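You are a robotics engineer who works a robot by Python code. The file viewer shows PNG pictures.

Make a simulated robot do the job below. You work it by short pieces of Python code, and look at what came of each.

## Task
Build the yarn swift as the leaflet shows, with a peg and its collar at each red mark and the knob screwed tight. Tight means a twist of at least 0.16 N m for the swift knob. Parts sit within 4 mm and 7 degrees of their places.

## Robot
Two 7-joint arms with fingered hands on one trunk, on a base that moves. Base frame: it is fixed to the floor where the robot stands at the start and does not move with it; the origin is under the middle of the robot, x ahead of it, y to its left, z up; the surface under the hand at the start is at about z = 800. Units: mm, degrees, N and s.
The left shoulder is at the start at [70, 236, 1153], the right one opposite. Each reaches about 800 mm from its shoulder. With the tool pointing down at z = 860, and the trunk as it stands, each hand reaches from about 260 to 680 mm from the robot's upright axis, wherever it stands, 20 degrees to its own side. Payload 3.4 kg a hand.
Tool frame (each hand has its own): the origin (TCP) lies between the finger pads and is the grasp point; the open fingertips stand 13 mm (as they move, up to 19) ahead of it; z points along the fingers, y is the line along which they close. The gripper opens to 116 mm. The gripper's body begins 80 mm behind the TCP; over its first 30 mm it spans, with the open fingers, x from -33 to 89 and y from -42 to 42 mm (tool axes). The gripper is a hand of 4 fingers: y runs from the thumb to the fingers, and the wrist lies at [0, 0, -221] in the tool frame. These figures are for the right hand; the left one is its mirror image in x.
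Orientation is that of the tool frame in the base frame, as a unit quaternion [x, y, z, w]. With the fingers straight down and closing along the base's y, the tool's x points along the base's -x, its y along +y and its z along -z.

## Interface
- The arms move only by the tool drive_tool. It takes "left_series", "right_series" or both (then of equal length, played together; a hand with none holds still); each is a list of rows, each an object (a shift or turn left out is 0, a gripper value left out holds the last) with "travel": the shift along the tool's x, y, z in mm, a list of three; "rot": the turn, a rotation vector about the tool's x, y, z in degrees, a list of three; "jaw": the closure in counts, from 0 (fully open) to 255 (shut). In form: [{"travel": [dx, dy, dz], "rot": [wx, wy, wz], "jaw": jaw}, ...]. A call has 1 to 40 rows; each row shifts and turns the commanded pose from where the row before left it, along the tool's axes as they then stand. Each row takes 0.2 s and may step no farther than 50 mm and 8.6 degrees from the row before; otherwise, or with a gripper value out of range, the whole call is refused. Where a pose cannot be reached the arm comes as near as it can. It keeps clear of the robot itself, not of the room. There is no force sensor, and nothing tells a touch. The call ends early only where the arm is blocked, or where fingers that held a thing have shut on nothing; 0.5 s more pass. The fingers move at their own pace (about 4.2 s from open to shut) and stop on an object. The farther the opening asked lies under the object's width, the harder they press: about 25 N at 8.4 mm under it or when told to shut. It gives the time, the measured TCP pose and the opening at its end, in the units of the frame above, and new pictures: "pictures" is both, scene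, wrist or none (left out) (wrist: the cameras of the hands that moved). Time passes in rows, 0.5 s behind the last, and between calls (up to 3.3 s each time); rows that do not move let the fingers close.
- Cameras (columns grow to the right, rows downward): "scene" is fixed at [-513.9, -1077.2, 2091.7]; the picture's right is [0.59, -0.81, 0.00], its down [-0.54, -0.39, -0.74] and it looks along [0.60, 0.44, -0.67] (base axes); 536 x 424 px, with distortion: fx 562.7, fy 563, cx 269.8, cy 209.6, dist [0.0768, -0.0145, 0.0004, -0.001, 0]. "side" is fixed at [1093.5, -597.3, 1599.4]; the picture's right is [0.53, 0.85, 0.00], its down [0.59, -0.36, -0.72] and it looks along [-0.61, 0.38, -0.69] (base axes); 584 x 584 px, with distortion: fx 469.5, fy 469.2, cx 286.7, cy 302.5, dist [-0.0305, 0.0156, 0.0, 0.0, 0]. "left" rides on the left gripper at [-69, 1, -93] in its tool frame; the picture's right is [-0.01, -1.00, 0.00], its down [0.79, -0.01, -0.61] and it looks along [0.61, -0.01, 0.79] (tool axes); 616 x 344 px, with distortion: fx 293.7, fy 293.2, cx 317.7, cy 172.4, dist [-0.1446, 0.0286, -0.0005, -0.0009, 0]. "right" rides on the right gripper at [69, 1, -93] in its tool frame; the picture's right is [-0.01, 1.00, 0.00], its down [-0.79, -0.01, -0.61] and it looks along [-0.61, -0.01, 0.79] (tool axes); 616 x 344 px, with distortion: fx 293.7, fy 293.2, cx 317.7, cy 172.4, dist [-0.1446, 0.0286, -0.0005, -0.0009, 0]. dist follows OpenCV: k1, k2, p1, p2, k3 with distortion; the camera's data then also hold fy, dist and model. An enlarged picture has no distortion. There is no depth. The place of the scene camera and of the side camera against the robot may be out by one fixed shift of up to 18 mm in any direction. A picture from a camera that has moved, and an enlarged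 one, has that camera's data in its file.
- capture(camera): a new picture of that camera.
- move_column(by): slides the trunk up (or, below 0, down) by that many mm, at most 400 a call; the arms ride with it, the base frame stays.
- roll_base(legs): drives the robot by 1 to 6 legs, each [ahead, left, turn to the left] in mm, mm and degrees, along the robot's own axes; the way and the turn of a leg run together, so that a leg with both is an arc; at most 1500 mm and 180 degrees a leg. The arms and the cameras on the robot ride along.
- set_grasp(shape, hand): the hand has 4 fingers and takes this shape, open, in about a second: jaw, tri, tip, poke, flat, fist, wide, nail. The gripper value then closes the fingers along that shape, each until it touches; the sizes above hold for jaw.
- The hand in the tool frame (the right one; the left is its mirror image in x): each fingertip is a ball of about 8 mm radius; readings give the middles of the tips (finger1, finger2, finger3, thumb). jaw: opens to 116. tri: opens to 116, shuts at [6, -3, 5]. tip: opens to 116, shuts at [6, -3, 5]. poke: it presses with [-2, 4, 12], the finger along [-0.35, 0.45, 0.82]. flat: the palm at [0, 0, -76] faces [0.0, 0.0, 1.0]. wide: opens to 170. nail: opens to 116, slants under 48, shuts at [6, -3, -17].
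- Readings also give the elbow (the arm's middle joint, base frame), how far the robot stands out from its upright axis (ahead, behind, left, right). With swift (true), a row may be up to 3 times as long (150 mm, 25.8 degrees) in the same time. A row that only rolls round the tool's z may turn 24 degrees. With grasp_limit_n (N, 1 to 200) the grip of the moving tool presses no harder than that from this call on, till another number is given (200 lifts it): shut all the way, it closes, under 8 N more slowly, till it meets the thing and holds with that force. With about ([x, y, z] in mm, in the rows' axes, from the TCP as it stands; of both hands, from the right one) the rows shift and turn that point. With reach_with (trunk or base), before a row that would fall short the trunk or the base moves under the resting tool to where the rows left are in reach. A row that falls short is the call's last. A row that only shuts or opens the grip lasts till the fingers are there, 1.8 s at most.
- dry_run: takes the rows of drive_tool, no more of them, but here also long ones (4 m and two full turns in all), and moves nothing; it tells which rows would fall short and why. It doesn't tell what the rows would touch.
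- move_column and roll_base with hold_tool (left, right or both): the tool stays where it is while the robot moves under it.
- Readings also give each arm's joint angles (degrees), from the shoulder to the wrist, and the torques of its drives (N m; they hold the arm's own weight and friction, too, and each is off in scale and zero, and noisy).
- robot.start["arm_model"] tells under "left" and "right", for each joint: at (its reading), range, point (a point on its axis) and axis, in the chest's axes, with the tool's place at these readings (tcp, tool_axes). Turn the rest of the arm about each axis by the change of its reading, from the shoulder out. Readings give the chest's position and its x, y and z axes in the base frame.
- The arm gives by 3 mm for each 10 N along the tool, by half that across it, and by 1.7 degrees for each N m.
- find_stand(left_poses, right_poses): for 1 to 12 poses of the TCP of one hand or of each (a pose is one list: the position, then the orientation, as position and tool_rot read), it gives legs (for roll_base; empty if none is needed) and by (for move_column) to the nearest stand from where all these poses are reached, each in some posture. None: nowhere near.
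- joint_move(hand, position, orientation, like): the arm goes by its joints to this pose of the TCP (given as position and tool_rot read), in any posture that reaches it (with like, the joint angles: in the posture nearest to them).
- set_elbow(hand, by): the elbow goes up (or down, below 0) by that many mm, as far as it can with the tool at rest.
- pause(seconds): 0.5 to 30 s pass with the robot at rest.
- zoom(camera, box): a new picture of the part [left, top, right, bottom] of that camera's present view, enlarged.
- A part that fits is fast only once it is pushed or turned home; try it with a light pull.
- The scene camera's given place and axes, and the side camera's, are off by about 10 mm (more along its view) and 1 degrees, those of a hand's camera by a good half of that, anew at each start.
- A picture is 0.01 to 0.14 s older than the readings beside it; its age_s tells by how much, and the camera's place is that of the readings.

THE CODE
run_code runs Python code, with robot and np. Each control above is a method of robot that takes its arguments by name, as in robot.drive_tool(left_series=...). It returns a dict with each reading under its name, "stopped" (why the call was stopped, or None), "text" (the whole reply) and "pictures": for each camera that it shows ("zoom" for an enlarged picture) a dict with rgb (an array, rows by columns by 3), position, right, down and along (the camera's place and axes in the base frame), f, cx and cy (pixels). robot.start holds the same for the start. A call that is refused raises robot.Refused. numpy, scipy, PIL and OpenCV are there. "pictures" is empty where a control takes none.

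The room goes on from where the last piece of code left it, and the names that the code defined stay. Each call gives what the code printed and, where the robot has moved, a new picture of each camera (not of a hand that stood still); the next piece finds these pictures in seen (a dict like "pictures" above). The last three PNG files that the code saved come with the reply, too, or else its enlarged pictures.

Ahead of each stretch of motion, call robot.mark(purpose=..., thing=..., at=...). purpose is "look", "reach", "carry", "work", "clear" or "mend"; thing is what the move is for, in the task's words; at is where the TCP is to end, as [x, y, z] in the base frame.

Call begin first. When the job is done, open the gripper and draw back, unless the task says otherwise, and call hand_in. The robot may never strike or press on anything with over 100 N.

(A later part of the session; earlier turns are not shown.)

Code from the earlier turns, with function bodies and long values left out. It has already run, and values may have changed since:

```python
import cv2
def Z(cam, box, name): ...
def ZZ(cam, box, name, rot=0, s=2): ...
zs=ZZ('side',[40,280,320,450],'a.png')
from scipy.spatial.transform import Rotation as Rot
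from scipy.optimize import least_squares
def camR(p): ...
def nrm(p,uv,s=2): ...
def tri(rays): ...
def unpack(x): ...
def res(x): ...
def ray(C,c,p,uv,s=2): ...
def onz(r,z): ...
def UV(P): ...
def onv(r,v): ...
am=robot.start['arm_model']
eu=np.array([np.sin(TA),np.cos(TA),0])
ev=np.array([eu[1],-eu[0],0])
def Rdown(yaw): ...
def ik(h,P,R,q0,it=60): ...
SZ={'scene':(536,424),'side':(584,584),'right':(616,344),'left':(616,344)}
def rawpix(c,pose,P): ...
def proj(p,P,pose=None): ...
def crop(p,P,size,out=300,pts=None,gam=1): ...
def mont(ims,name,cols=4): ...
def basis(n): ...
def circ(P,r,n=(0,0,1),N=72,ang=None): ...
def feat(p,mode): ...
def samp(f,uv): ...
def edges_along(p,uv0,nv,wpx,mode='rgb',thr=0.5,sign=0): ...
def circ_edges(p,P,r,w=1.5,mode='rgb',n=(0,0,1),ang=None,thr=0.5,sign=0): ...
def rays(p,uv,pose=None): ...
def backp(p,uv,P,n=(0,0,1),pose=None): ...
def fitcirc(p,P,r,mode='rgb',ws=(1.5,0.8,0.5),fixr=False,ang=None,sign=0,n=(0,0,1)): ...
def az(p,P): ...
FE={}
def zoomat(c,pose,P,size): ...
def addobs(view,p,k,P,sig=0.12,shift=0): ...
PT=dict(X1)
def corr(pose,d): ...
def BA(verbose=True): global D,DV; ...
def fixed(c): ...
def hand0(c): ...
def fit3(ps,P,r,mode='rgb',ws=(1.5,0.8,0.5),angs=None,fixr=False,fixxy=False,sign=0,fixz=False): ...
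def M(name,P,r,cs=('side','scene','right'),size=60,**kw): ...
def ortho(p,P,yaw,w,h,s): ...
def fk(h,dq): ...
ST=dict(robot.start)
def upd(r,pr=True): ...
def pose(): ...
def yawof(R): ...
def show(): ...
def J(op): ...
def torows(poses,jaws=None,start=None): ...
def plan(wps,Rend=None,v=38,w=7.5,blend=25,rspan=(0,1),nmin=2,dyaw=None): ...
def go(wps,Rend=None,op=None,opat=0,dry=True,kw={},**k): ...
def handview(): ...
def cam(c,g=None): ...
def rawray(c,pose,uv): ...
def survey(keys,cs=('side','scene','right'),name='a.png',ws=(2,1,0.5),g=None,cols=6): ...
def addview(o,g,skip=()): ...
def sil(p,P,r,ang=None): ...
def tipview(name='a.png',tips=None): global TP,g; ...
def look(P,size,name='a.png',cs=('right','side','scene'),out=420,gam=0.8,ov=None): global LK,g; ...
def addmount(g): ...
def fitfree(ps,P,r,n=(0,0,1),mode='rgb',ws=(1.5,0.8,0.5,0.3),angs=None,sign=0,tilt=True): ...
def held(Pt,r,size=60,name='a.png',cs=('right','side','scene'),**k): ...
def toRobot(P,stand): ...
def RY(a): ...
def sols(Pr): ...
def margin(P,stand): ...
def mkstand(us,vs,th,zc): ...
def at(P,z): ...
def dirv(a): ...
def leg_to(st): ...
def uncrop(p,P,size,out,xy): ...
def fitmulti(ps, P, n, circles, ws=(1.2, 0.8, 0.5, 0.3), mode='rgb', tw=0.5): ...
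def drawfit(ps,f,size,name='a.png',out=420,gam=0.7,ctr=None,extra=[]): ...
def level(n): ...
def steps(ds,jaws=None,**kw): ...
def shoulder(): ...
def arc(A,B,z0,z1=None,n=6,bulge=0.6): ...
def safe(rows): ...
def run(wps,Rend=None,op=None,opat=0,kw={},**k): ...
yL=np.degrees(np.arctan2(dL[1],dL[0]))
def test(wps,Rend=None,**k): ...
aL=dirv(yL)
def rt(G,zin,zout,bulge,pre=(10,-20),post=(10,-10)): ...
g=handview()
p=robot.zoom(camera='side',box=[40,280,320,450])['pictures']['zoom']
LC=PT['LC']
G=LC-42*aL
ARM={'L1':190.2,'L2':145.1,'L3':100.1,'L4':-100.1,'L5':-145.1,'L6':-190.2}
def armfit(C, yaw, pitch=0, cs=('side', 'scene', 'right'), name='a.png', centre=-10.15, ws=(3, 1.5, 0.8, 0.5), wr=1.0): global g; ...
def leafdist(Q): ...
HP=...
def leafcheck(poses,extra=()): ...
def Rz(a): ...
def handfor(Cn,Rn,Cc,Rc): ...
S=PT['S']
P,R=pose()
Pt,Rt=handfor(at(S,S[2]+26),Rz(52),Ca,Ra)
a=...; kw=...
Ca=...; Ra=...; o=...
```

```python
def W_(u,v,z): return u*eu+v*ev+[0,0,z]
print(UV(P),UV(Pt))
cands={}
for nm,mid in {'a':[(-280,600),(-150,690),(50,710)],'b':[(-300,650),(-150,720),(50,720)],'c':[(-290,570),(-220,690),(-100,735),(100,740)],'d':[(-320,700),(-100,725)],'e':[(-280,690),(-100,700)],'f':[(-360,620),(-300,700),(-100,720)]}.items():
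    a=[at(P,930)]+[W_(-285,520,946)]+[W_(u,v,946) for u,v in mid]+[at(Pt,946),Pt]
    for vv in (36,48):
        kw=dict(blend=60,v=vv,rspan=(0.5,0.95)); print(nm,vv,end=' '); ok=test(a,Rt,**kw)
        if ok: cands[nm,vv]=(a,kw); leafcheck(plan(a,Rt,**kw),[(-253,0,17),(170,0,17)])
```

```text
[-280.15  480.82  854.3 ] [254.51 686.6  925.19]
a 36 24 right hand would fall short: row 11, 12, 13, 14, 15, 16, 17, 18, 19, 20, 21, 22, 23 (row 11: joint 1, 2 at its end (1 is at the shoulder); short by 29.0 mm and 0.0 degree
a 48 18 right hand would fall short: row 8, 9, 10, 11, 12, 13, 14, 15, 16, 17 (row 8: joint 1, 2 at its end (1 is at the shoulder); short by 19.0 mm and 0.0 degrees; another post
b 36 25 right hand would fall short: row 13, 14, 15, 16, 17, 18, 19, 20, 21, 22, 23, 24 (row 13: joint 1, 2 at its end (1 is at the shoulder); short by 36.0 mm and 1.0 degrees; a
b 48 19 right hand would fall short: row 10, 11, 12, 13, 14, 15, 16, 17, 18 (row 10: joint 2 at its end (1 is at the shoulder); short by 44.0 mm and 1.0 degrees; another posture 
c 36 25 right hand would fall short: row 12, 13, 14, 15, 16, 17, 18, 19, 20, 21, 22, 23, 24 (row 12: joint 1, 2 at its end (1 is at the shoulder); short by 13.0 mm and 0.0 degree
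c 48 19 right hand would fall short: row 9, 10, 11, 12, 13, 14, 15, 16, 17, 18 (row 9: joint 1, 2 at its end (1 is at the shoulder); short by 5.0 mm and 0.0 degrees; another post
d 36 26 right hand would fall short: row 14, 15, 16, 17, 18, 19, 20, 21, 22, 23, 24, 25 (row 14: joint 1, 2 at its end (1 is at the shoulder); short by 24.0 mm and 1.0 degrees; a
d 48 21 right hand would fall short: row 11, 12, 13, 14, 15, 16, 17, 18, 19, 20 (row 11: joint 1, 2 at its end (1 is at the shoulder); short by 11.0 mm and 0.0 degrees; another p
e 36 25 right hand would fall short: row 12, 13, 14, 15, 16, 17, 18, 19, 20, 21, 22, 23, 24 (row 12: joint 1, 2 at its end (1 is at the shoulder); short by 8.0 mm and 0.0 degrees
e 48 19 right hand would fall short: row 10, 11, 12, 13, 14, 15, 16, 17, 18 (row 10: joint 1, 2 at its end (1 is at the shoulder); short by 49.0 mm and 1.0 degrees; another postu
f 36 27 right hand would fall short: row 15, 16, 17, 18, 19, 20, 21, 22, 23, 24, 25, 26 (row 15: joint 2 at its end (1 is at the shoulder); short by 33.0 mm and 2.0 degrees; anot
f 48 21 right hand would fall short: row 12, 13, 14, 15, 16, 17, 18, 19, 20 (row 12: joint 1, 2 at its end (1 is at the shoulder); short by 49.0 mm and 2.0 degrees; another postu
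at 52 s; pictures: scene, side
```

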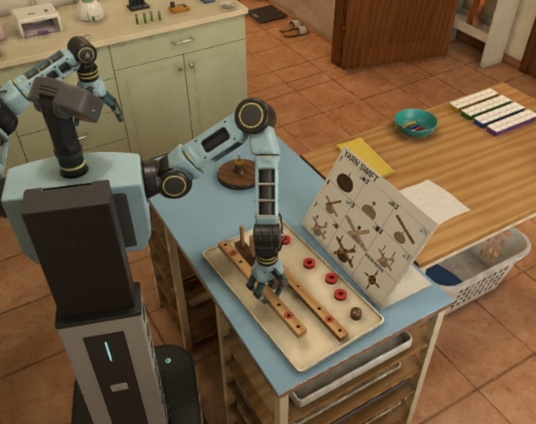

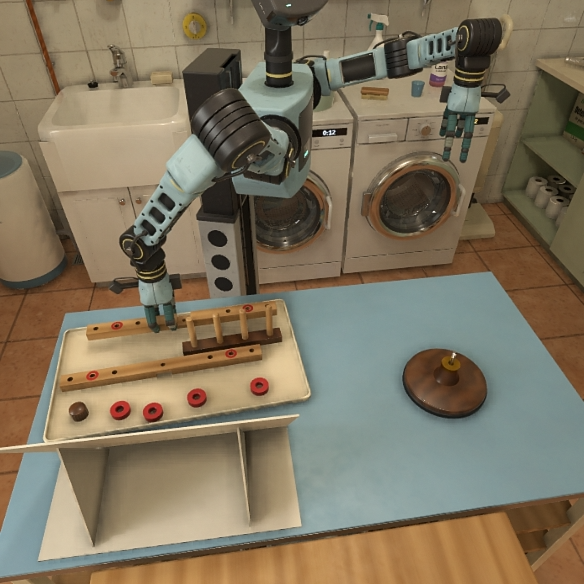

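```python
def chest(): return np.array(ST['chest position'],float),np.array(ST['chest axes'],float).T
def fkw(q):
    c,A=chest();p,Rm,pts,_=fk('right',q);return c+A@p,A@Rm,c+A@pts[3]
def ikw(Pw,Rw,q0,it=40):
    c,A=chest(); q=np.array(q0,float);Pl=A.T@(Pw-c);Rl=A.T@Rw
    for k in range(it):
        p,Rc,pts,axs=fk('right',q); e=np.r_[(Pl-p)/300,Rot.from_matrix(Rl@Rc.T).as_rotvec()]
        Jm=np.vstack([np.cross(axs,p-pts).T/300,axs.T]); d=Jm.T@np.linalg.solve(Jm@Jm.T+1e-4*np.eye(6),e); n=np.abs(d).max()
        q+=np.degrees(d*min(1,0.2/max(n,1e-9)))
    return q
q=ST['right_joint angles']; print(fkw(q)[0],P)
def sweep(q0,q1,ends=((-253,0,17),(170,0,17))):
    print('q0',q0,'\nq1',q1)
    ps=[]
    for t in np.linspace(0,1,11):
        p,Rm,el=fkw(q0+(q1-q0)*t); ps.append((p,Rm)); print('%.1f'%t,UV(p).round(),'yaw %.0f tilt %.0f'%(yawof(Rm),np.degrees(np.arccos(-Rm[2,2]))),[UV(p+Rm@np.array(e)).round() for e in ends])
    leafcheck(ps,ends)
qa=ikw(W_(-280,520,955),R,q)
qb=ikw(at(Pt,950),Rt,[-50,125,15,80,-50,65,80])
sweep(qa,qb)
qb=ikw(W_(-150,650,955),R,[0,140,-50,105,-30,55,0]); sweep(qa,qb)
```

```text
[ 323.38 -453.69  854.28] [ 325.3 -451.5  854.3]
q0 [ -24.68  141.49 -126.92  126.74   56.24   53.91 -102.46] 
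q1 [-25.49 121.52   4.23  90.35 -59.53  67.12  88.98]
code47:17: RuntimeWarning: invalid value encountered in arccos
  p,Rm,el=fkw(q0+(q1-q0)*t); ps.append((p,Rm)); print('%.1f'%t,UV(p).round(),'yaw %.0f tilt %.0f'%(yawof(Rm),np.degrees(np.arccos(-Rm[2,2]))),[UV(p+Rm@np.array(e)).round() for e in ends])
0.0 [-280.  520.  955.] yaw 69 tilt nan [array([-27., 505., 938.]), array([-450.,  530.,  938.])]
0.1 [-226.  527.  918.] yaw 68 tilt 14 [array([ 26., 517., 938.]), array([-392.,  528.,  878.])]
0.2 [-177.  528.  893.] yaw 66 tilt 26 [array([ 75., 522., 927.]), array([-340.,  521.,  844.])]
0.3 [-132.  529.  875.] yaw 66 tilt 35 [array([119., 519., 906.]), array([-297.,  520.,  830.])]
0.4 [-90. 535. 861.] yaw 69 tilt 41 [array([162., 511., 878.]), array([-258.,  532.,  829.])]
0.5 [-48. 548. 852.] yaw 73 tilt 42 [array([202., 506., 846.]), array([-218.,  556.,  835.])]
0.6 [  0. 568. 847.] yaw 76 tilt 40 [array([246., 513., 815.]), array([-170.,  586.,  847.])]
0.7 [ 56. 594. 850.] yaw 76 tilt 34 [array([299., 542., 796.]), array([-113.,  614.,  862.])]
0.8 [120. 624. 865.] yaw 72 tilt 24 [array([364., 594., 802.]), array([-50., 633., 882.])]
0.9 [188. 655. 897.] yaw 63 tilt 13 [array([436., 666., 846.]), array([ 18., 643., 905.])]
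1.0 [255. 687. 950.] yaw 51 tilt 1 [array([500., 750., 937.]), array([ 90., 644., 930.])]
leaflet clearance 105
q0 [ -24.68  141.49 -126.92  126.74   56.24   53.91 -102.46] 
q1 [ 18.48 159.41 -91.47 120.7  -27.85  41.76  -1.58]
0.0 [-280.  520.  955.] yaw 69 tilt nan [array([-27., 505., 938.]), array([-450.,  530.,  938.])]
0.1 [-253.  520.  941.] yaw 68 tilt 6 [array([ -0., 509., 945.]), array([-421.,  525.,  910.])]
0.2 [-231.  521.  931.] yaw 67 tilt 11 [array([ 22., 513., 951.]), array([-396.,  523.,  891.])]
0.3 [-212.  525.  926.] yaw 67 tilt 15 [array([ 40., 516., 953.]), array([-376.,  525.,  880.])]
0.4 [-197.  531.  922.] yaw 68 tilt 17 [array([ 55., 520., 952.]), array([-361.,  531.,  875.])]
0.5 [-185.  541.  921.] yaw 68 tilt 18 [array([ 67., 527., 949.]), array([-349.,  543.,  875.])]
0.6 [-175.  555.  922.] yaw 69 tilt 17 [array([ 77., 536., 944.]), array([-341.,  560.,  880.])]
0.7 [-168.  573.  925.] yaw 70 tilt 14 [array([ 84., 551., 938.]), array([-335.,  581.,  889.])]
0.8 [-162.  595.  931.] yaw 71 tilt 11 [array([ 91., 572., 933.]), array([-330.,  606.,  902.])]
0.9 [-156.  621.  941.] yaw 70 tilt 6 [array([ 97., 600., 932.]), array([-325.,  632.,  918.])]
1.0 [-150.  650.  955.] yaw 69 tilt nan [array([103., 635., 938.]), array([-320.,  660.,  938.])]
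leaflet clearance 119
at 52 s; pictures: none, as the robot has not moved
```

```python
a=[at(P,930),W_(-283,520,946),W_(-250,690,946)]
r=run(a,R,blend=60,v=36)
r=upd(robot.set_elbow(hand='right',by=120)); print(r['text'][-300:])
P,R=pose()
for mid in ([(-100,715),(100,715)],[(-100,700)],[]):
    a=[W_(u,v,946) for u,v in mid]+[at(Pt,946),Pt]; kw=dict(blend=60,v=36,rspan=(0.3,0.95)); test(a,Rt,**kw)
```

```text
10 rows ok
t 54.5 stopped None P [ 529.7 -510.6  943.8] yaw 69.38 tilt [-0.09 -0.07] open 26.7
  tips [[19.2, 21.0, 4.0], [-18.8, 21.1, 4.3], [-19.6, -19.1, 4.3], [19.0, -19.4, 3.3]]
  q [-38.9, 134.2, -105.6, 99.4, 57.9, 63.0, -74.0] tau [0.25, 7.17, -3.84, -3.76, -0.03, 0.03, -0.01] elbow [523.6, -232.9, 1289.9] chest [78.7, -54.7, 1153.2]
t 56.0 stopped None P [ 529.9 -510.5  943.7] yaw 69.38 tilt [-0.09 -0.07] open 26.7
  tips [[19.2, 21.0, 4.0], [-18.8, 21.1, 4.3], [-19.6, -19.1, 4.3], [19.0, -19.4, 3.3]]
  q [-1.0, 143.2, -108.1, 99.5, 16.1, 46.4, -47.6] tau [-2.69, 8.68, -1.08, -4.93, -0.08, 0.1, -0.02] elbow [430.3, -292.8, 1356.2] chest [78.7, -54.8, 1153.2]
ch, approached as far as the arm can: row 1
trunk travel left (down, up): [-660.0, 280.0]
robot x, y, heading: [77.5, -56.7, 47.7]
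stands out: [561.0, 263.0, 294.0, 708.0]
chest position: [78.7, -54.8, 1153.2]
chest axes: [[0.6725, 0.7401, -0.0017], [-0.7401, 0.6725, 0.0023], [0.0028, -0.0003, 1.0]]
17 right hand would fall short: row 4, 5, 6, 7, 8, 9, 10, 11, 12, 13, 14, 15, 16 (row 4: joint 1, 2 at its end (1 is at the shoulder); short by 10.0 mm and 0.0 degrees; anot
17 right hand would fall short: row 4, 5, 6, 7, 8, 9, 10, 11, 12, 13, 14, 15, 16 (row 4: joint 2 at its end (1 is at the shoulder); short by 17.0 mm and 0.0 degrees; another
17 right hand would fall short: row 4, 5, 6, 7, 8, 9, 10, 11, 12, 13, 14, 15, 16 (row 4: joint 1, 2 at its end (1 is at the shoulder); short by 18.0 mm and 0.0 degrees; anot
at 56 s; pictures: scene, right, side
```

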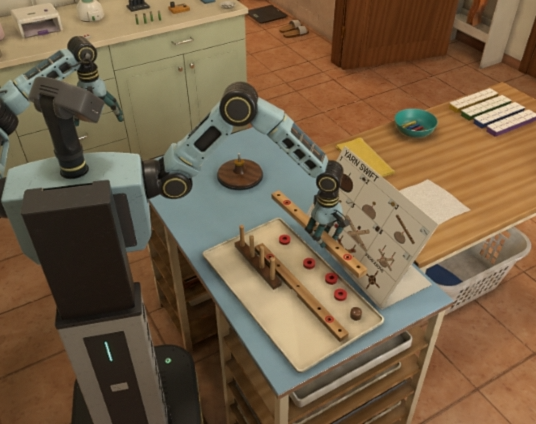

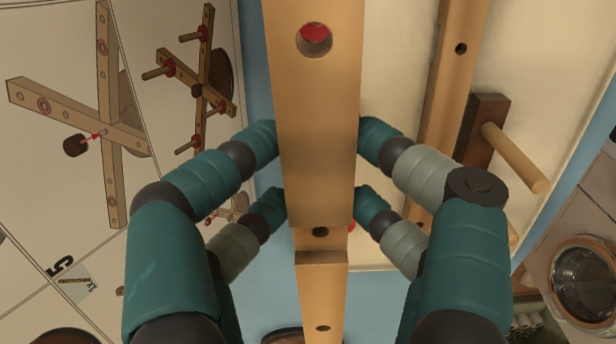

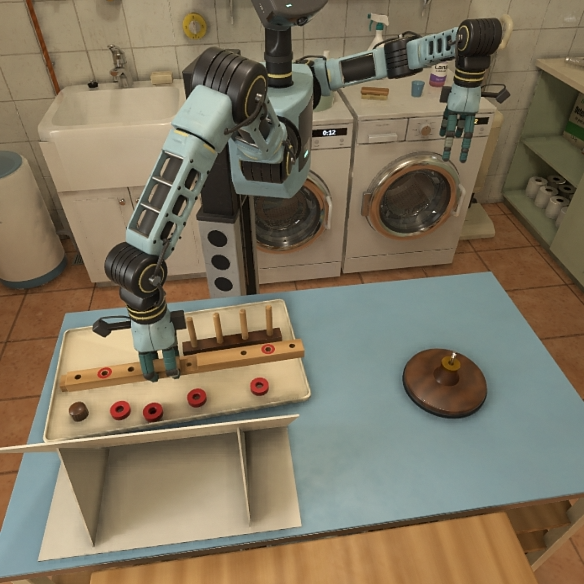

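```python
RG=np.array(am['right']['range'])
def selfmotion(Pw,Rw,q0,n=40,step=4):
    out=[]
    for sg in (1,-1):
        q=ikw(Pw,Rw,q0);prev=None
        for i in range(n):
            p,Rc,pts,axs=fk('right',q);Jm=np.vstack([np.cross(axs,p-pts).T/300,axs.T]);v=np.linalg.svd(Jm)[2][-1]
            if prev is None: v=v*sg*np.sign(v[4])
            elif v@prev<0: v=-v
            prev=v; out.append(q.copy()); q=ikw(Pw,Rw,q+v*step,3)
    return [q for q in out if np.all(q>RG[:,0]+3) and np.all(q<RG[:,1]-3)]
qa=np.array(ST['right_joint angles'],float)
def dev(q0,q1):
    ps=[fkw(q0+(q1-q0)*t)[:2] for t in np.linspace(0,1,9)]
    return max(np.degrees(np.arccos(min(1,-Rm[2,2]))) for p,Rm in ps), min((p+Rm@np.array(e))[2] for p,Rm in ps for e in ((-253,0,17),(170,0,17))), min(leafdist(p+Rm@e) for p,Rm in ps for e in np.vstack([HP,[[-253,0,17],[170,0,17]]]))
for nm,Pw,Rw,q0 in (('near',W_(-170,705,955),R,qa),('mid',W_(-40,710,955),R,qa),('end',at(Pt,960),Rt,[-50,125,15,80,-50,65,80])):
    L=sorted(selfmotion(Pw,Rw,q0),key=lambda q:-q[4])
    for q in [q for q in L if q[4]<-10][:21:4]: print(nm,q.round(),np.round(dev(qa,q)))
```

```text
mid [ 27. 144. -71. 111. -48.  54.  31.] [ 11. 887.  67.]
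mid [ 37. 141. -72. 111. -57.  60.  36.] [ 14. 875.  67.]
mid [ 48. 139. -74. 111. -65.  67.  40.] [ 18. 864.  67.]
mid [ 59. 136. -77. 111. -72.  74.  43.] [ 22. 853.  67.]
end [-27. 144. -15.  91. -29.  54.  72.] [  4. 916.  25.]
end [-25. 137.  -9.  91. -40.  58.  79.] [  8. 892.  25.]
end [-23. 129.  -3.  91. -50.  63.  85.] [ 12. 869.  26.]
end [-23. 122.   4.  91. -59.  69.  89.] [ 17. 849.  29.]
end [-25. 116.  10.  91. -66.  73.  92.] [ 20. 836.  32.]
end [-29. 109.  20.  91. -73.  79.  94.] [ 24. 823.  37.]
at 56 s; pictures: none, as the robot has not moved
```

```python
Pw=W_(-240,700,952)
RG0=RG.copy(); RG=RG0+[-2.5,2.5]
L=selfmotion(Pw,R,qa); RG=RG0
qb=min(L,key=lambda q:abs(q[4]+28)); print(qb,dev(qa,qb))
d=dev(qa,qb)
assert qb[4]<-20 and d[0]<7 and d[2]>40
r=upd(robot.joint_move(hand='right',position=[float(v) for v in Pw],orientation=[float(v) for v in Rot.from_matrix(R).as_quat()],like=[float(v) for v in qb]))
for mid in ([],[(-100,700)],[(-100,715),(100,715)]):
    a=[W_(u,v,950) for u,v in mid]+[at(Pt,948),Pt]; kw=dict(blend=60,v=36,rspan=(0.3,0.95))
    if test(a,Rt,**kw): break
if leafcheck(plan(a,Rt,**kw),[(-253,0,17),(170,0,17)])>25:
    r=run(a,Rt,**kw)
    Ca,Ra=armfit(at(S,S[2]+26),52); addmount(g)
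    o=survey(['S'],cs=('side','scene'),name=None); _=look(S+[0,0,8],80,name='b.png')
    print('bottom hole - spindle',Ca-20*Ra[:,2]-S)
```

```text
[   8.59  146.09 -104.57   98.52   -0.67   46.6   -33.24] (np.float64(0.3035961398055081), np.float64(927.9434409007213), np.float64(74.12165497130323))
Traceback (most recent call last):
  File "code50", line 7, in <module>
    assert qb[4]<-20 and d[0]<7 and d[2]>40
           ^^^^^^^^^^^^^^^^^^^^^^^^^^^^^^^^
AssertionError
at 56 s; pictures: none, as the robot has not moved
```

```python
for Pw in (W_(-250,700,925),W_(-250,700,905),W_(-270,700,915),W_(-300,700,925)):
    RG=RG0+[-10,10]; L=selfmotion(Pw,R,qa); RG=RG0
    qb=min(L,key=lambda q:abs(q[4]+30)); print(UV(Pw),max(q[1] for q in L),qb,np.round(dev(qa,qb)))
```

```text
[-250.  700.  925.] 153.88878936671256 [  29.7   146.48 -105.26   97.16  -28.83   47.26  -14.73] [  2. 908.  61.]
[-250.  700.  905.] 153.77529554569597 [  30.27  143.85 -106.98   96.93  -28.65   44.45  -14.85] [  2. 888.  51.]
[-270.  700.  915.] 153.98727126701777 [  32.6   144.91 -108.69   93.89  -29.05   47.42  -17.36] [  2. 898.  56.]
[-300.  700.  925.] 153.93179225386615 [  36.14  145.49 -111.36   88.61  -29.54   51.34  -21.14] [  2. 908.  61.]
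at 56 s; pictures: none, as the robot has not moved
```

```python
Pw=W_(-250,700,912)
RG=RG0+[-10,10]; L=selfmotion(Pw,R,qa); RG=RG0
qb=min(L,key=lambda q:abs(q[4]+38)); print(qb,dev(qa,qb))
r=upd(robot.joint_move(hand='right',position=[float(v) for v in Pw],orientation=[float(v) for v in Rot.from_matrix(R).as_quat()],like=[float(v) for v in qb]))
for mid in ([(-80,695)],[(-100,715),(100,715)]):
    a=[W_(u,v,945) for u,v in mid]+[at(Pt,945),Pt]; kw=dict(blend=60,v=36,rspan=(0.3,0.95))
    if test(a,Rt,**kw): break
if leafcheck(plan(a,Rt,**kw),[(-253,0,17),(170,0,17)])>25:
    r=run(a,Rt,**kw)
    Ca,Ra=armfit(at(S,S[2]+26),52); addmount(g)
    o=survey(['S'],cs=('side','scene'),name=None); _=look(S+[0,0,8],80,name='b.png')
    print('bottom hole - spindle',Ca-20*Ra[:,2]-S)
```

```text
[  36.07  146.21 -105.68   97.04  -37.06   47.97   -9.39] (np.float64(3.2882671444293736), np.float64(894.5627823853208), np.float64(54.592527201572864))
t 57.6 stopped None P [ 538.9 -513.8  912. ] yaw 69.38 tilt [-0.22 -0.29] open 26.5
  tips [[18.6, 20.2, 2.9], [-18.8, 21.1, 4.3], [-19.6, -19.1, 4.3], [19.1, -19.2, 4.2]]
  q [36.1, 146.6, -105.6, 97.5, -37.5, 47.9, -9.1] tau [-6.78, 7.24, 2.37, -4.42, -0.08, 0.0, -0.01] elbow [338.3, -377.2, 1322.7] chest [78.2, -55.1, 1153.2]
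17 right hand would fall short: row 4, 5, 6, 7, 8, 9, 10, 11, 12, 13, 14, 15, 16 (row 4: joint 2 at its end (1 is at the shoulder); short by 19.0 mm and 0.0 degrees; another
17 right hand would fall short: row 4, 5, 6, 7, 8, 9, 10, 11, 12 (row 4: joint 2 at its end (1 is at the shoulder); short by 10.0 mm and 0.0 degrees; another posture of the 
leaflet clearance 54
17 rows right hand would fall short: row 4, 5, 6, 7, 8, 9, 10, 11, 12 (row 4: joint 2 at its end (1 is at the shoulder); short by 10.0 mm and 0.0 degrees; another posture of the arm reaches the last pose; with reach_with the robot looks for a place from which the rows are in reach)
right fingertips at the last pose, as now bent (base frame): [[702.0, -48.0, 923.0], [725.0, -18.0, 924.0], [756.0, -43.0, 924.0], [733.0, -73.0, 923.0]]
Traceback (most recent call last):
  File "code52", line 10, in <module>
    r=run(a,Rt,**kw)
  File "code40", line 22, in run
    if not safe(rows): raise RuntimeError('not in reach')
                       ^^^^^^^^^^^^^^^^^^^^^^^^^^^^^^^^^^
RuntimeError: not in reach
at 58 s; pictures: scene, right, side
```

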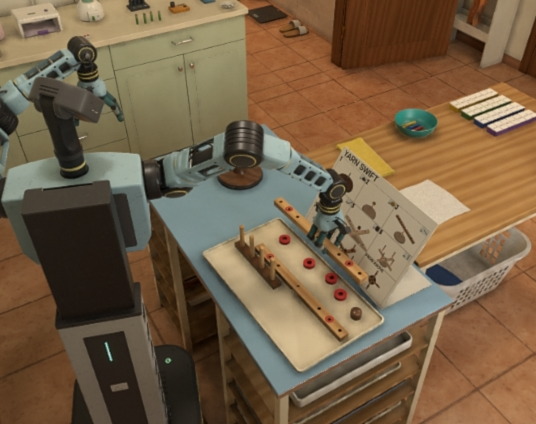

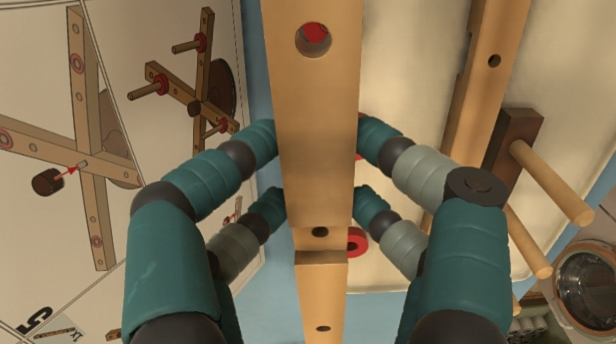

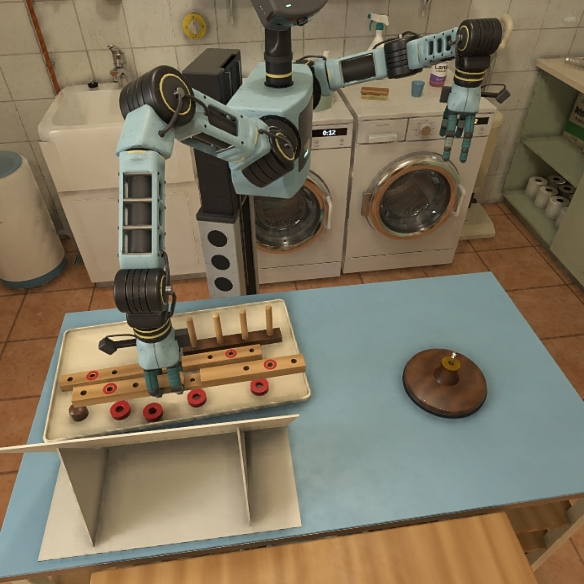

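```python
found=False
for mid in ([(-130,712,905),(10,725,942)],[(-130,715,890),(10,735,942)],[(-150,720,905),(0,745,942),(130,740,942)]):
  for vv in (36,46):
    a=[W_(*m) for m in mid]+[at(Pt,942),Pt]; kw=dict(blend=60,v=vv,rspan=(0.4,0.95))
    if test(a,Rt,**kw) and leafcheck(plan(a,Rt,**kw),[(-253,0,17),(170,0,17)])>22: found=True;break
  if found: break
if found:
    r=run(a,Rt,**kw)
    Ca,Ra=armfit(at(S,S[2]+26),52); addmount(g)
    o=survey(['S'],cs=('side','scene'),name=None); _=look(S+[0,0,8],80,name='b.png')
    print('bottom hole - spindle',Ca-20*Ra[:,2]-S)
```

```text
17 every row is in reach
leaflet clearance 43
17 rows ok
t 62.1 stopped None P [730.  -47.3 926.8] yaw 51.54 tilt [0.68 0.96] open 26.5
  tips [[18.6, 20.2, 2.9], [-18.8, 21.1, 4.3], [-19.6, -19.1, 4.3], [19.1, -19.2, 4.2]]
  q [-27.1, 134.3, -8.6, 92.6, -43.1, 53.7, 81.1] tau [13.98, 5.95, 2.64, -4.2, -0.07, -0.11, 0.02] elbow [519.5, -214.5, 1307.6] chest [78.9, -54.6, 1152.3]
arm C [754.44 -12.8  930.68] yaw 52.21 pitch 0.44 roll -0.18 n 8 maxres 0.21 handoff [-0.76 -1.42 -0.58]
side S [ 0.82 -1.24  0.  ] r 3.74 n 27 BAD
scene S [-0.09  1.26  0.  ] r 4.08 n 21 BAD
bottom hole - spindle [-1.58  1.75  7.99]
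at 62 s; pictures: scene, right, side, a.png, b.png
```

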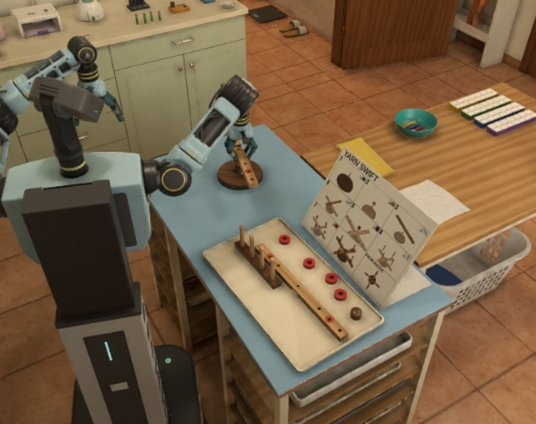

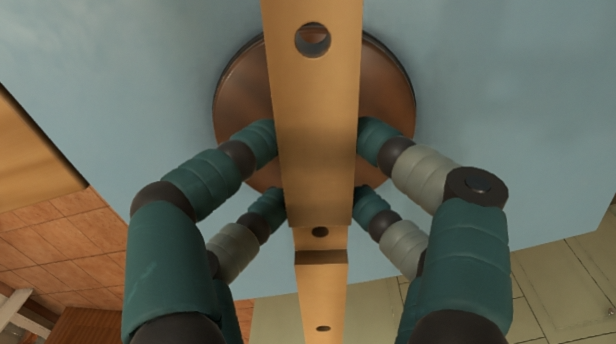

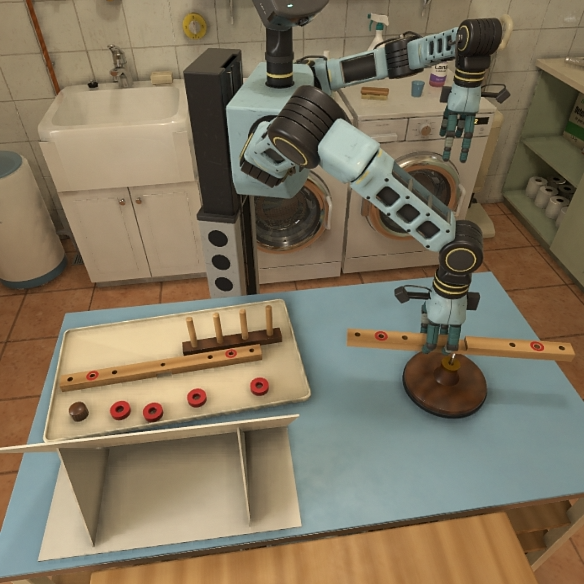

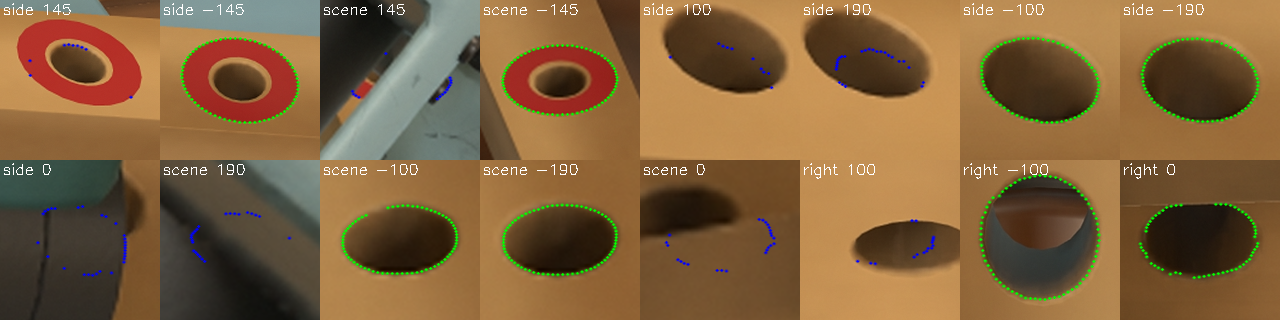

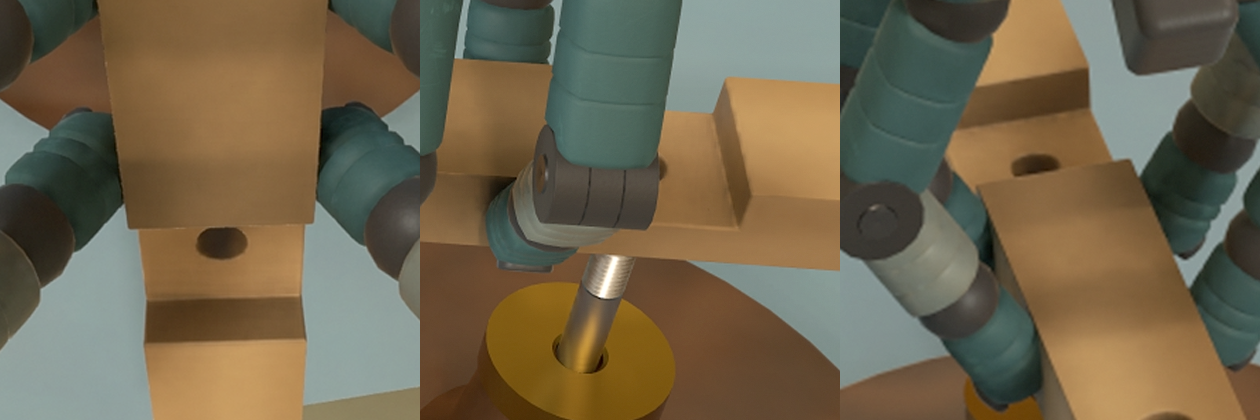

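```python
Ca,Ra=armfit(Ca,52.2,0.44)
o=survey(['WS'],cs=('side',),name=None)
print('bottom hole - spindle',Ca-20*Ra[:,2]-S)
```

```text
arm C [754.25 -12.78 930.61] yaw 52.27 pitch 0.40 roll -0.72 n 13 maxres 0.23 handoff [-0.63 -1.45 -0.44]
side WS [-0.02 -0.01  0.  ] r 17.98 n 69 
bottom hole - spindle [-1.63  1.64  7.92]
at 62 s; pictures: a.png
```

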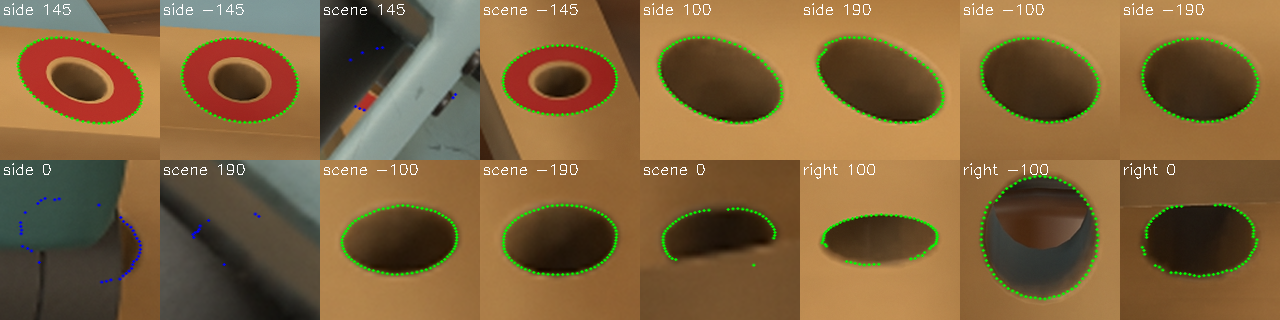

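```python
def noroll(Ra):
    e=Rot.from_matrix(Ra).as_euler('ZYX'); return Rot.from_euler('ZYX',[e[0],e[1],0]).as_matrix()
Ra=noroll(Ra)
Pt,Rt=handfor(at(S,S[2]+21.5),Rz(52.27),Ca,Ra)
r=go([Pt],Rt,dry=False,v=4)
Ca,Ra=armfit(at(S,S[2]+21.5),52.27);Ra=noroll(Ra);e=Ca-20*Ra[:,2]-S;print(e)
if np.linalg.norm(e[:2])<1.2:
    r=steps([[-e[0],-e[1],-0.5],-2.5,-4,-5,-4])
    Ca,Ra=armfit(at(S,Ca[2]-16),52.27,centre=None);Ra=noroll(Ra);e=Ca-20*Ra[:,2]-S;print(e)
_=look(S,80,name='b.png')
```

```text
t 62.9 stopped None P [730.8 -48.3 920.7] yaw 51.44 tilt [0.37 0.81] open 26.5
  tips [[18.6, 20.2, 2.9], [-18.8, 21.1, 4.3], [-19.6, -19.1, 4.3], [19.1, -19.2, 4.2]]
  q [-28.3, 133.8, -8.3, 92.0, -43.2, 53.4, 80.7] tau [12.93, 5.46, 2.8, -4.59, -0.08, -0.13, -0.01] elbow [522.2, -214.4, 1307.6] chest [79.0, -54.6, 1152.3]
arm C [755.67 -14.2  924.94] yaw 52.32 pitch 0.18 roll -0.87 n 13 maxres 0.18 handoff [0.56 0.   0.65]
[-0.46  0.31  2.25]
t 64.4 stopped None P [730.5 -47.7 905.3] yaw 51.54 tilt [0.16 0.71] open 26.5
  tips [[18.6, 20.2, 2.9], [-18.8, 21.1, 4.3], [-19.6, -19.1, 4.3], [19.1, -19.2, 4.2]]
  q [-31.0, 133.4, -7.6, 91.6, -43.5, 51.6, 80.9] tau [12.9, 5.37, 2.87, -4.31, -0.07, -0.12, -0.04] elbow [526.8, -208.0, 1297.0] chest [78.9, -54.6, 1152.3]
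arm C [755.48 -14.48 908.46] yaw 52.30 pitch -0.03 roll -0.08 n 11 maxres 0.20 handoff [ 1.34 -0.41  0.3 ]
[ -0.69  -0.02 -14.23]
at 64 s; pictures: scene, right, side, a.png, b.png
```

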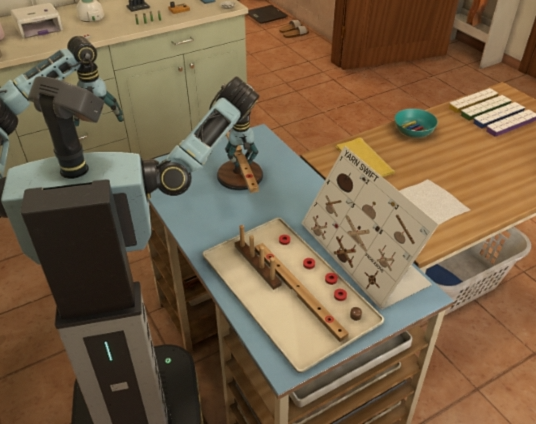

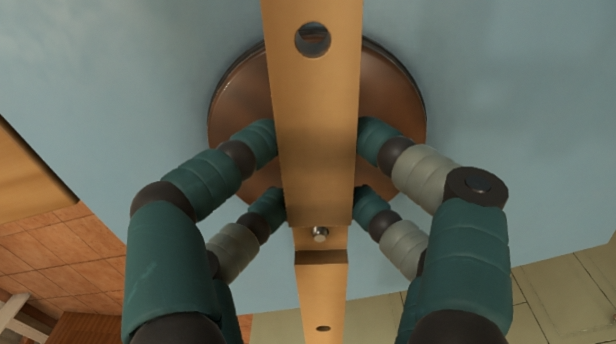

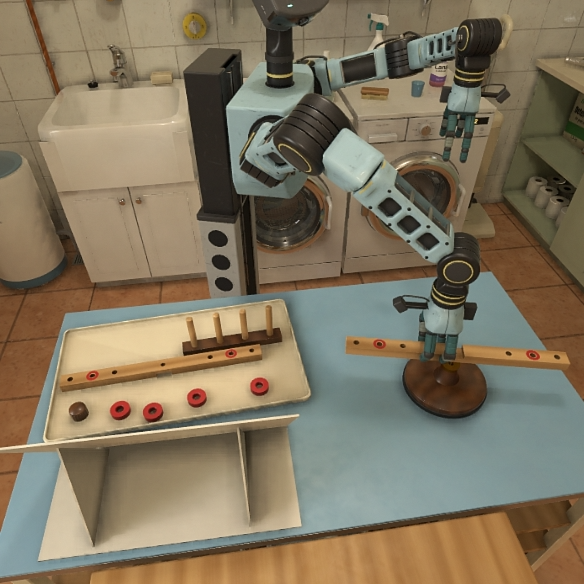

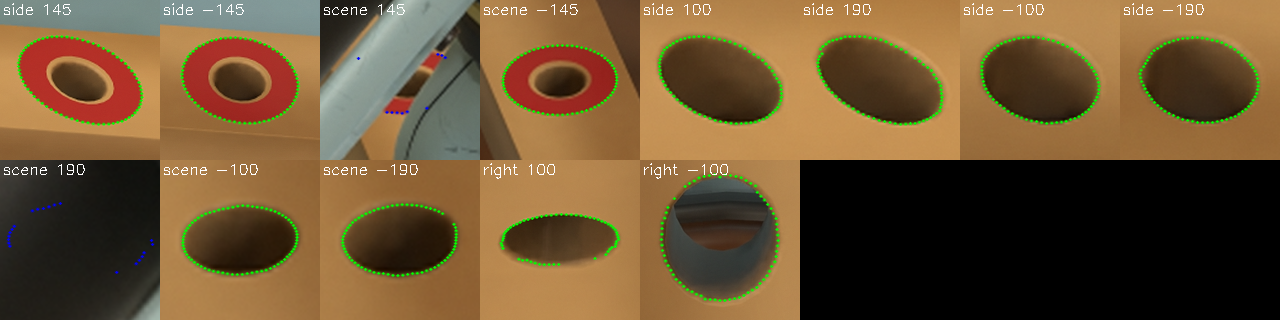

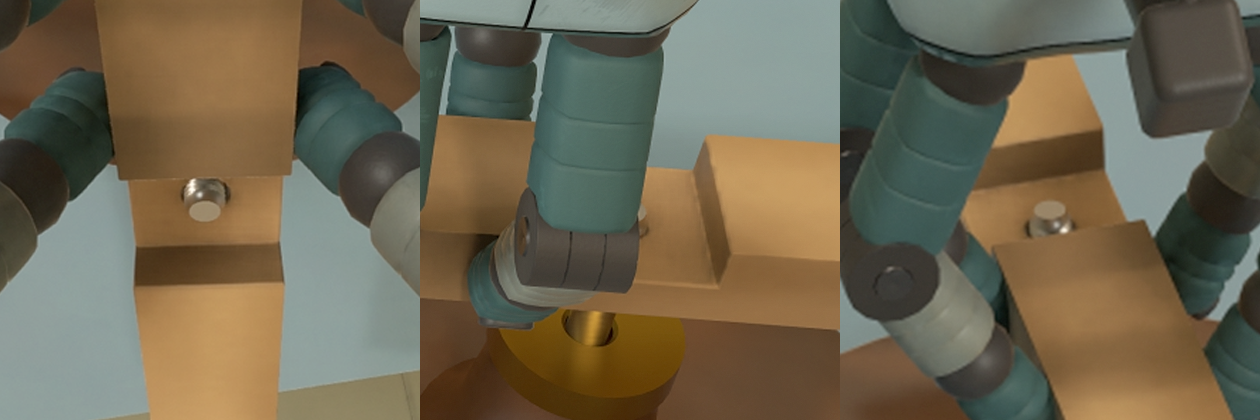

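```python
print(PT['WS'])
dz=PT['WS'][2]+20-Ca[2]-0.7
r=steps([[0.4,0,dz*0.2],dz*0.33,dz*0.28,dz*0.13,dz*0.06,0,0],[None]*6+[J(46)])
Cl,Rl=armfit(at(S,PT['WS'][2]+20),52.3,centre=None); _=look(S,80,name='b.png'); addmount(g)
o=survey(['S'],g=g,name=None)
```

```text
[756.2  -14.03 868.09]
t 66.7 stopped None P [732.1 -48.6 884. ] yaw 51.54 tilt [0.32 0.92] open 46.6
  tips [[19.0, 31.3, 4.3], [-19.1, 31.6, 5.6], [-18.8, -31.3, 5.0], [19.4, -31.9, 4.1]]
  q [-34.8, 132.6, -6.6, 90.8, -44.0, 48.9, 80.9] tau [12.73, 4.98, 2.54, -3.85, -0.04, 0.08, -0.04] elbow [533.6, -204.9, 1288.0] chest [78.5, -54.6, 1152.3]
arm C [756.37 -14.88 887.55] yaw 52.39 pitch -0.12 roll -0.09 n 11 maxres 0.21 handoff [ 1.39 -1.    0.61]
side S [0.59 0.37 0.  ] r 2.45 n 37 BAD
scene S [0.01 0.05 0.  ] r 2.96 n 62 
right S [ 1.5  -0.36  0.  ] r 3.00 n 68
at 67 s; pictures: scene, right, side, a.png, b.png
```

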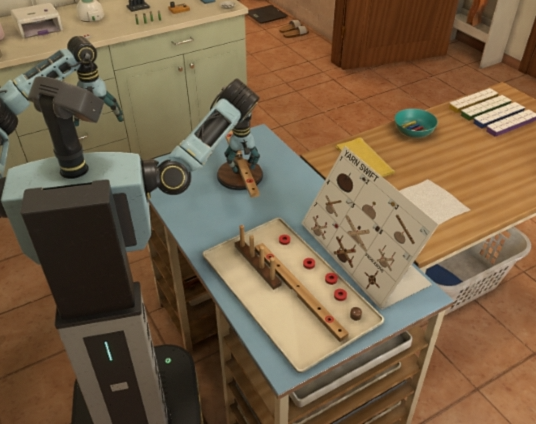

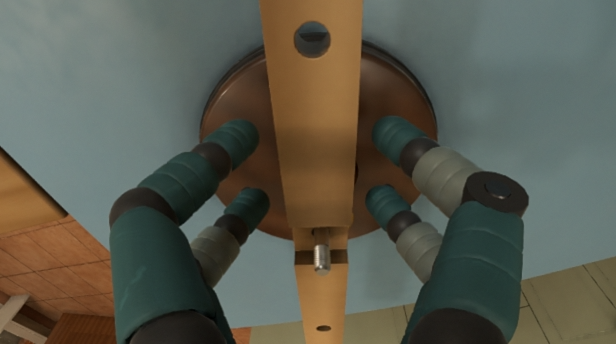

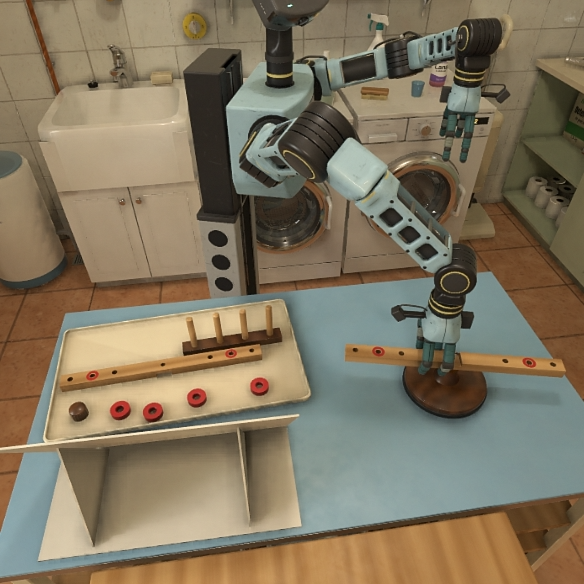

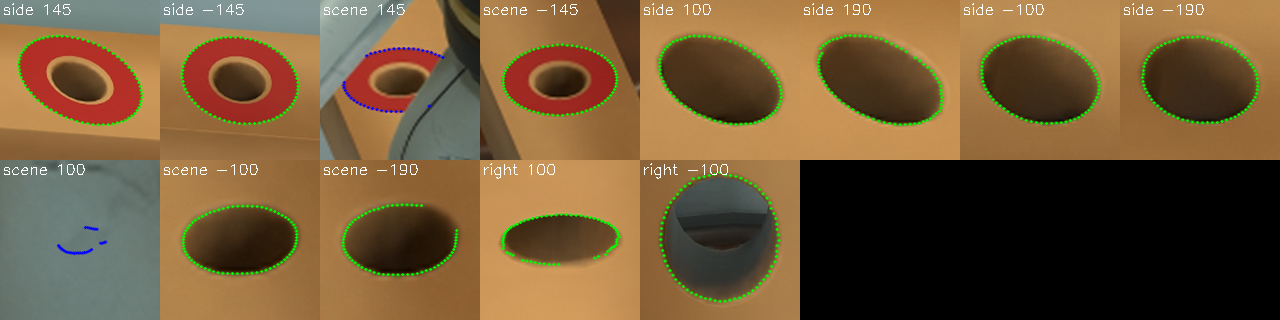

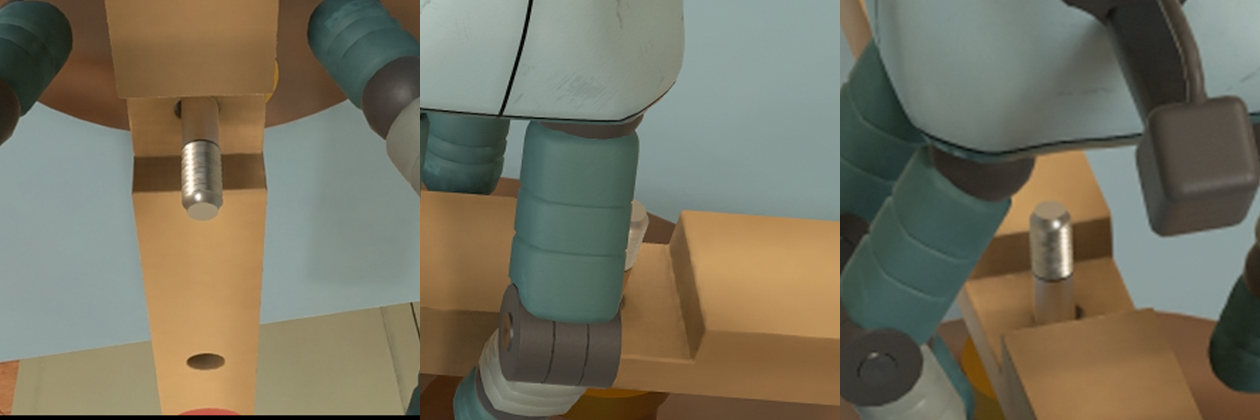

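```python
addview({k:v for k,v in o.items()},g); BA(False); S=PT['S']
dU=PT['U1']-PT['U6'];yU=np.degrees(np.arctan2(dU[1],dU[0]));aU=dirv(yU);G=PT['UC']-47*aU
P,R=pose(); Pe=at(S-47*dirv(142.4),925); print(UV(P),UV(G))
def rtrip(a,Rend,kw,back):
    p1=plan(a,Rend,**kw); rows=torows(p1+back); t=robot.dry_run(right_series=rows[:40])['text'].split('\n')[0]; print(len(p1),len(rows),t[:140]); return 'every row' in t
back=[(at(G,821),Rdown(yU)),(at(G,870),Rdown(yU)),(W_(-300,650,900),Rdown(yU)),(W_(-200,680,910),Rdown(yU)),(W_(-100,690,940),Rdown(yU)),(W_(0,700,945),Rdown(yU)),(W_(150,710,945),Rdown(100)),(at(Pe,945),Rdown(142.4)),(at(Pe,880),Rdown(142.4))]
OPT={}
for bulge in (0,0.3,0.6,1.0):
    for z in (935,960):
        a=arc(P,G,z,bulge=bulge)+[at(G,850)];kw=dict(blend=50,v=40,rspan=(0.1,0.9)); print(bulge,z,end=' '); OPT[bulge,z]=(a,kw); rtrip(a,Rdown(yU),kw,back)
```

```text
[253.37 688.57 884.  ] [-331.36  586.82  824.98]
0 935 20 29 every row is in reach
0 960 21 30 right hand would fall short: row 11, 12, 13, 14, 15, 16, 17, 18, 19, 20, 21, 22, 23, 24, 25, 26 (row 11: joint 2, 6 at its end (1 is at the 
0.3 935 20 29 every row is in reach
0.3 960 21 30 right hand would fall short: row 15, 16, 17 (row 15: joint 1, 6 at its end (1 is at the shoulder); short by 29.0 mm and 1.0 degrees; another
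0.6 935 21 30 every row is in reach
0.6 960 22 31 right hand would fall short: row 16, 17 (row 16: joint 1, 6 at its end (1 is at the shoulder); short by 19.0 mm and 1.0 degrees; another pos
1.0 935 22 31 every row is in reach
1.0 960 23 32 right hand would fall short: row 18 (row 18: joint 1, 6 at its end (1 is at the shoulder); short by 40.0 mm and 1.0 degrees; another posture
at 67 s; pictures: scene, side
```

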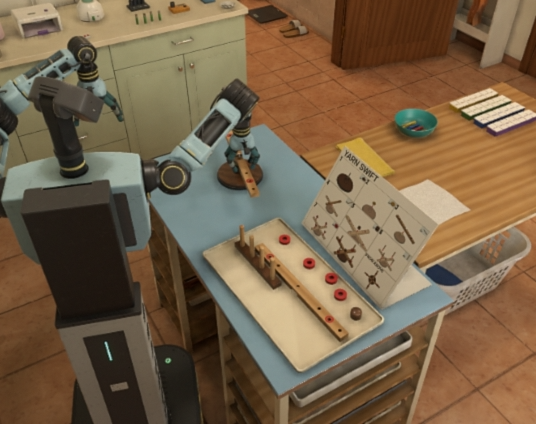

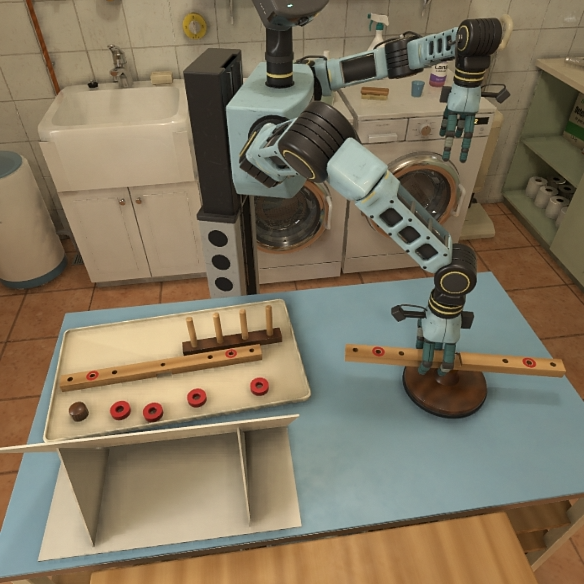

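```python
robot.mark(purpose='reach',thing='upper arm (notch down)',at=[float(G[0]),float(G[1]),821])
a,kw=OPT[0,935]; leafcheck(plan(a,Rdown(yU),**kw))
r=run(a,Rdown(yU),**kw)
g=handview();addmount(g); FE['UC']=(4.7,'rgb',1)
o=survey(['U2','U3','UC','U4','U5','S'],g=g,name='b.png')
Cl,Rl=armfit(Cl,52.4,centre=None,cs=('side','scene'))
```

```text
leaflet clearance 120
20 rows ok
t 72.7 stopped None P [ 401.4 -541.3  853.5] yaw 70.21 tilt [-0.11 -0.64] open 46.6
  tips [[19.0, 31.3, 4.3], [-19.1, 31.6, 5.6], [-18.8, -31.3, 5.0], [19.4, -31.9, 4.1]]
  q [-62.4, 0.3, 94.9, 105.0, -116.4, 100.9, -11.0] tau [-13.12, 1.57, 4.05, 2.34, -0.11, -0.07, 0.03] elbow [154.9, -363.0, 1030.7] chest [76.7, -56.1, 1153.6]
side U2 [-0.07  0.03  0.  ] r 12.37 n 72 
side U3 [0.02 0.05 0.  ] r 5.55 n 72 
side UC [-0.04  0.1   0.  ] r 4.66 n 72 
side U4 [-0.02  0.03  0.  ] r 5.54 n 72 
side U5 [-0.1   0.02  0.  ] r 12.38 n 72 
side S [-0.03  0.02  0.  ] r 3.00 n 63 
scene U2 [ 1.38 -1.7   0.  ] r 10.80 n 10 BAD
scene U3 [0.02 0.09 0.  ] r 5.57 n 68 
scene UC [-0.13 -0.13  0.  ] r 4.83 n 23 BAD
scene U4 [-0.02 -0.05  0.  ] r 5.54 n 72 
scene U5 [-0.06  0.06  0.  ] r 12.35 n 72 
scene S [-0.    0.04  0.  ] r 2.96 n 59 
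right U2 [-1.13 -1.58  0.  ] r 12.24 n 72 
right U3 [-0.84 -1.06  0.  ] r 5.49 n 63 
right UC [-0.54 -0.16  0.  ] r 4.69 n 63 
right U4 [-0.14  0.42  0.  ] r 5.55 n 65 
arm C [756.94 -15.3  887.89] yaw 52.26 pitch -0.04 roll -0.11 n 12 maxres 0.30 handoff [0. 0. 0.]
at 73 s; pictures: scene, right, side, b.png, a.png
```

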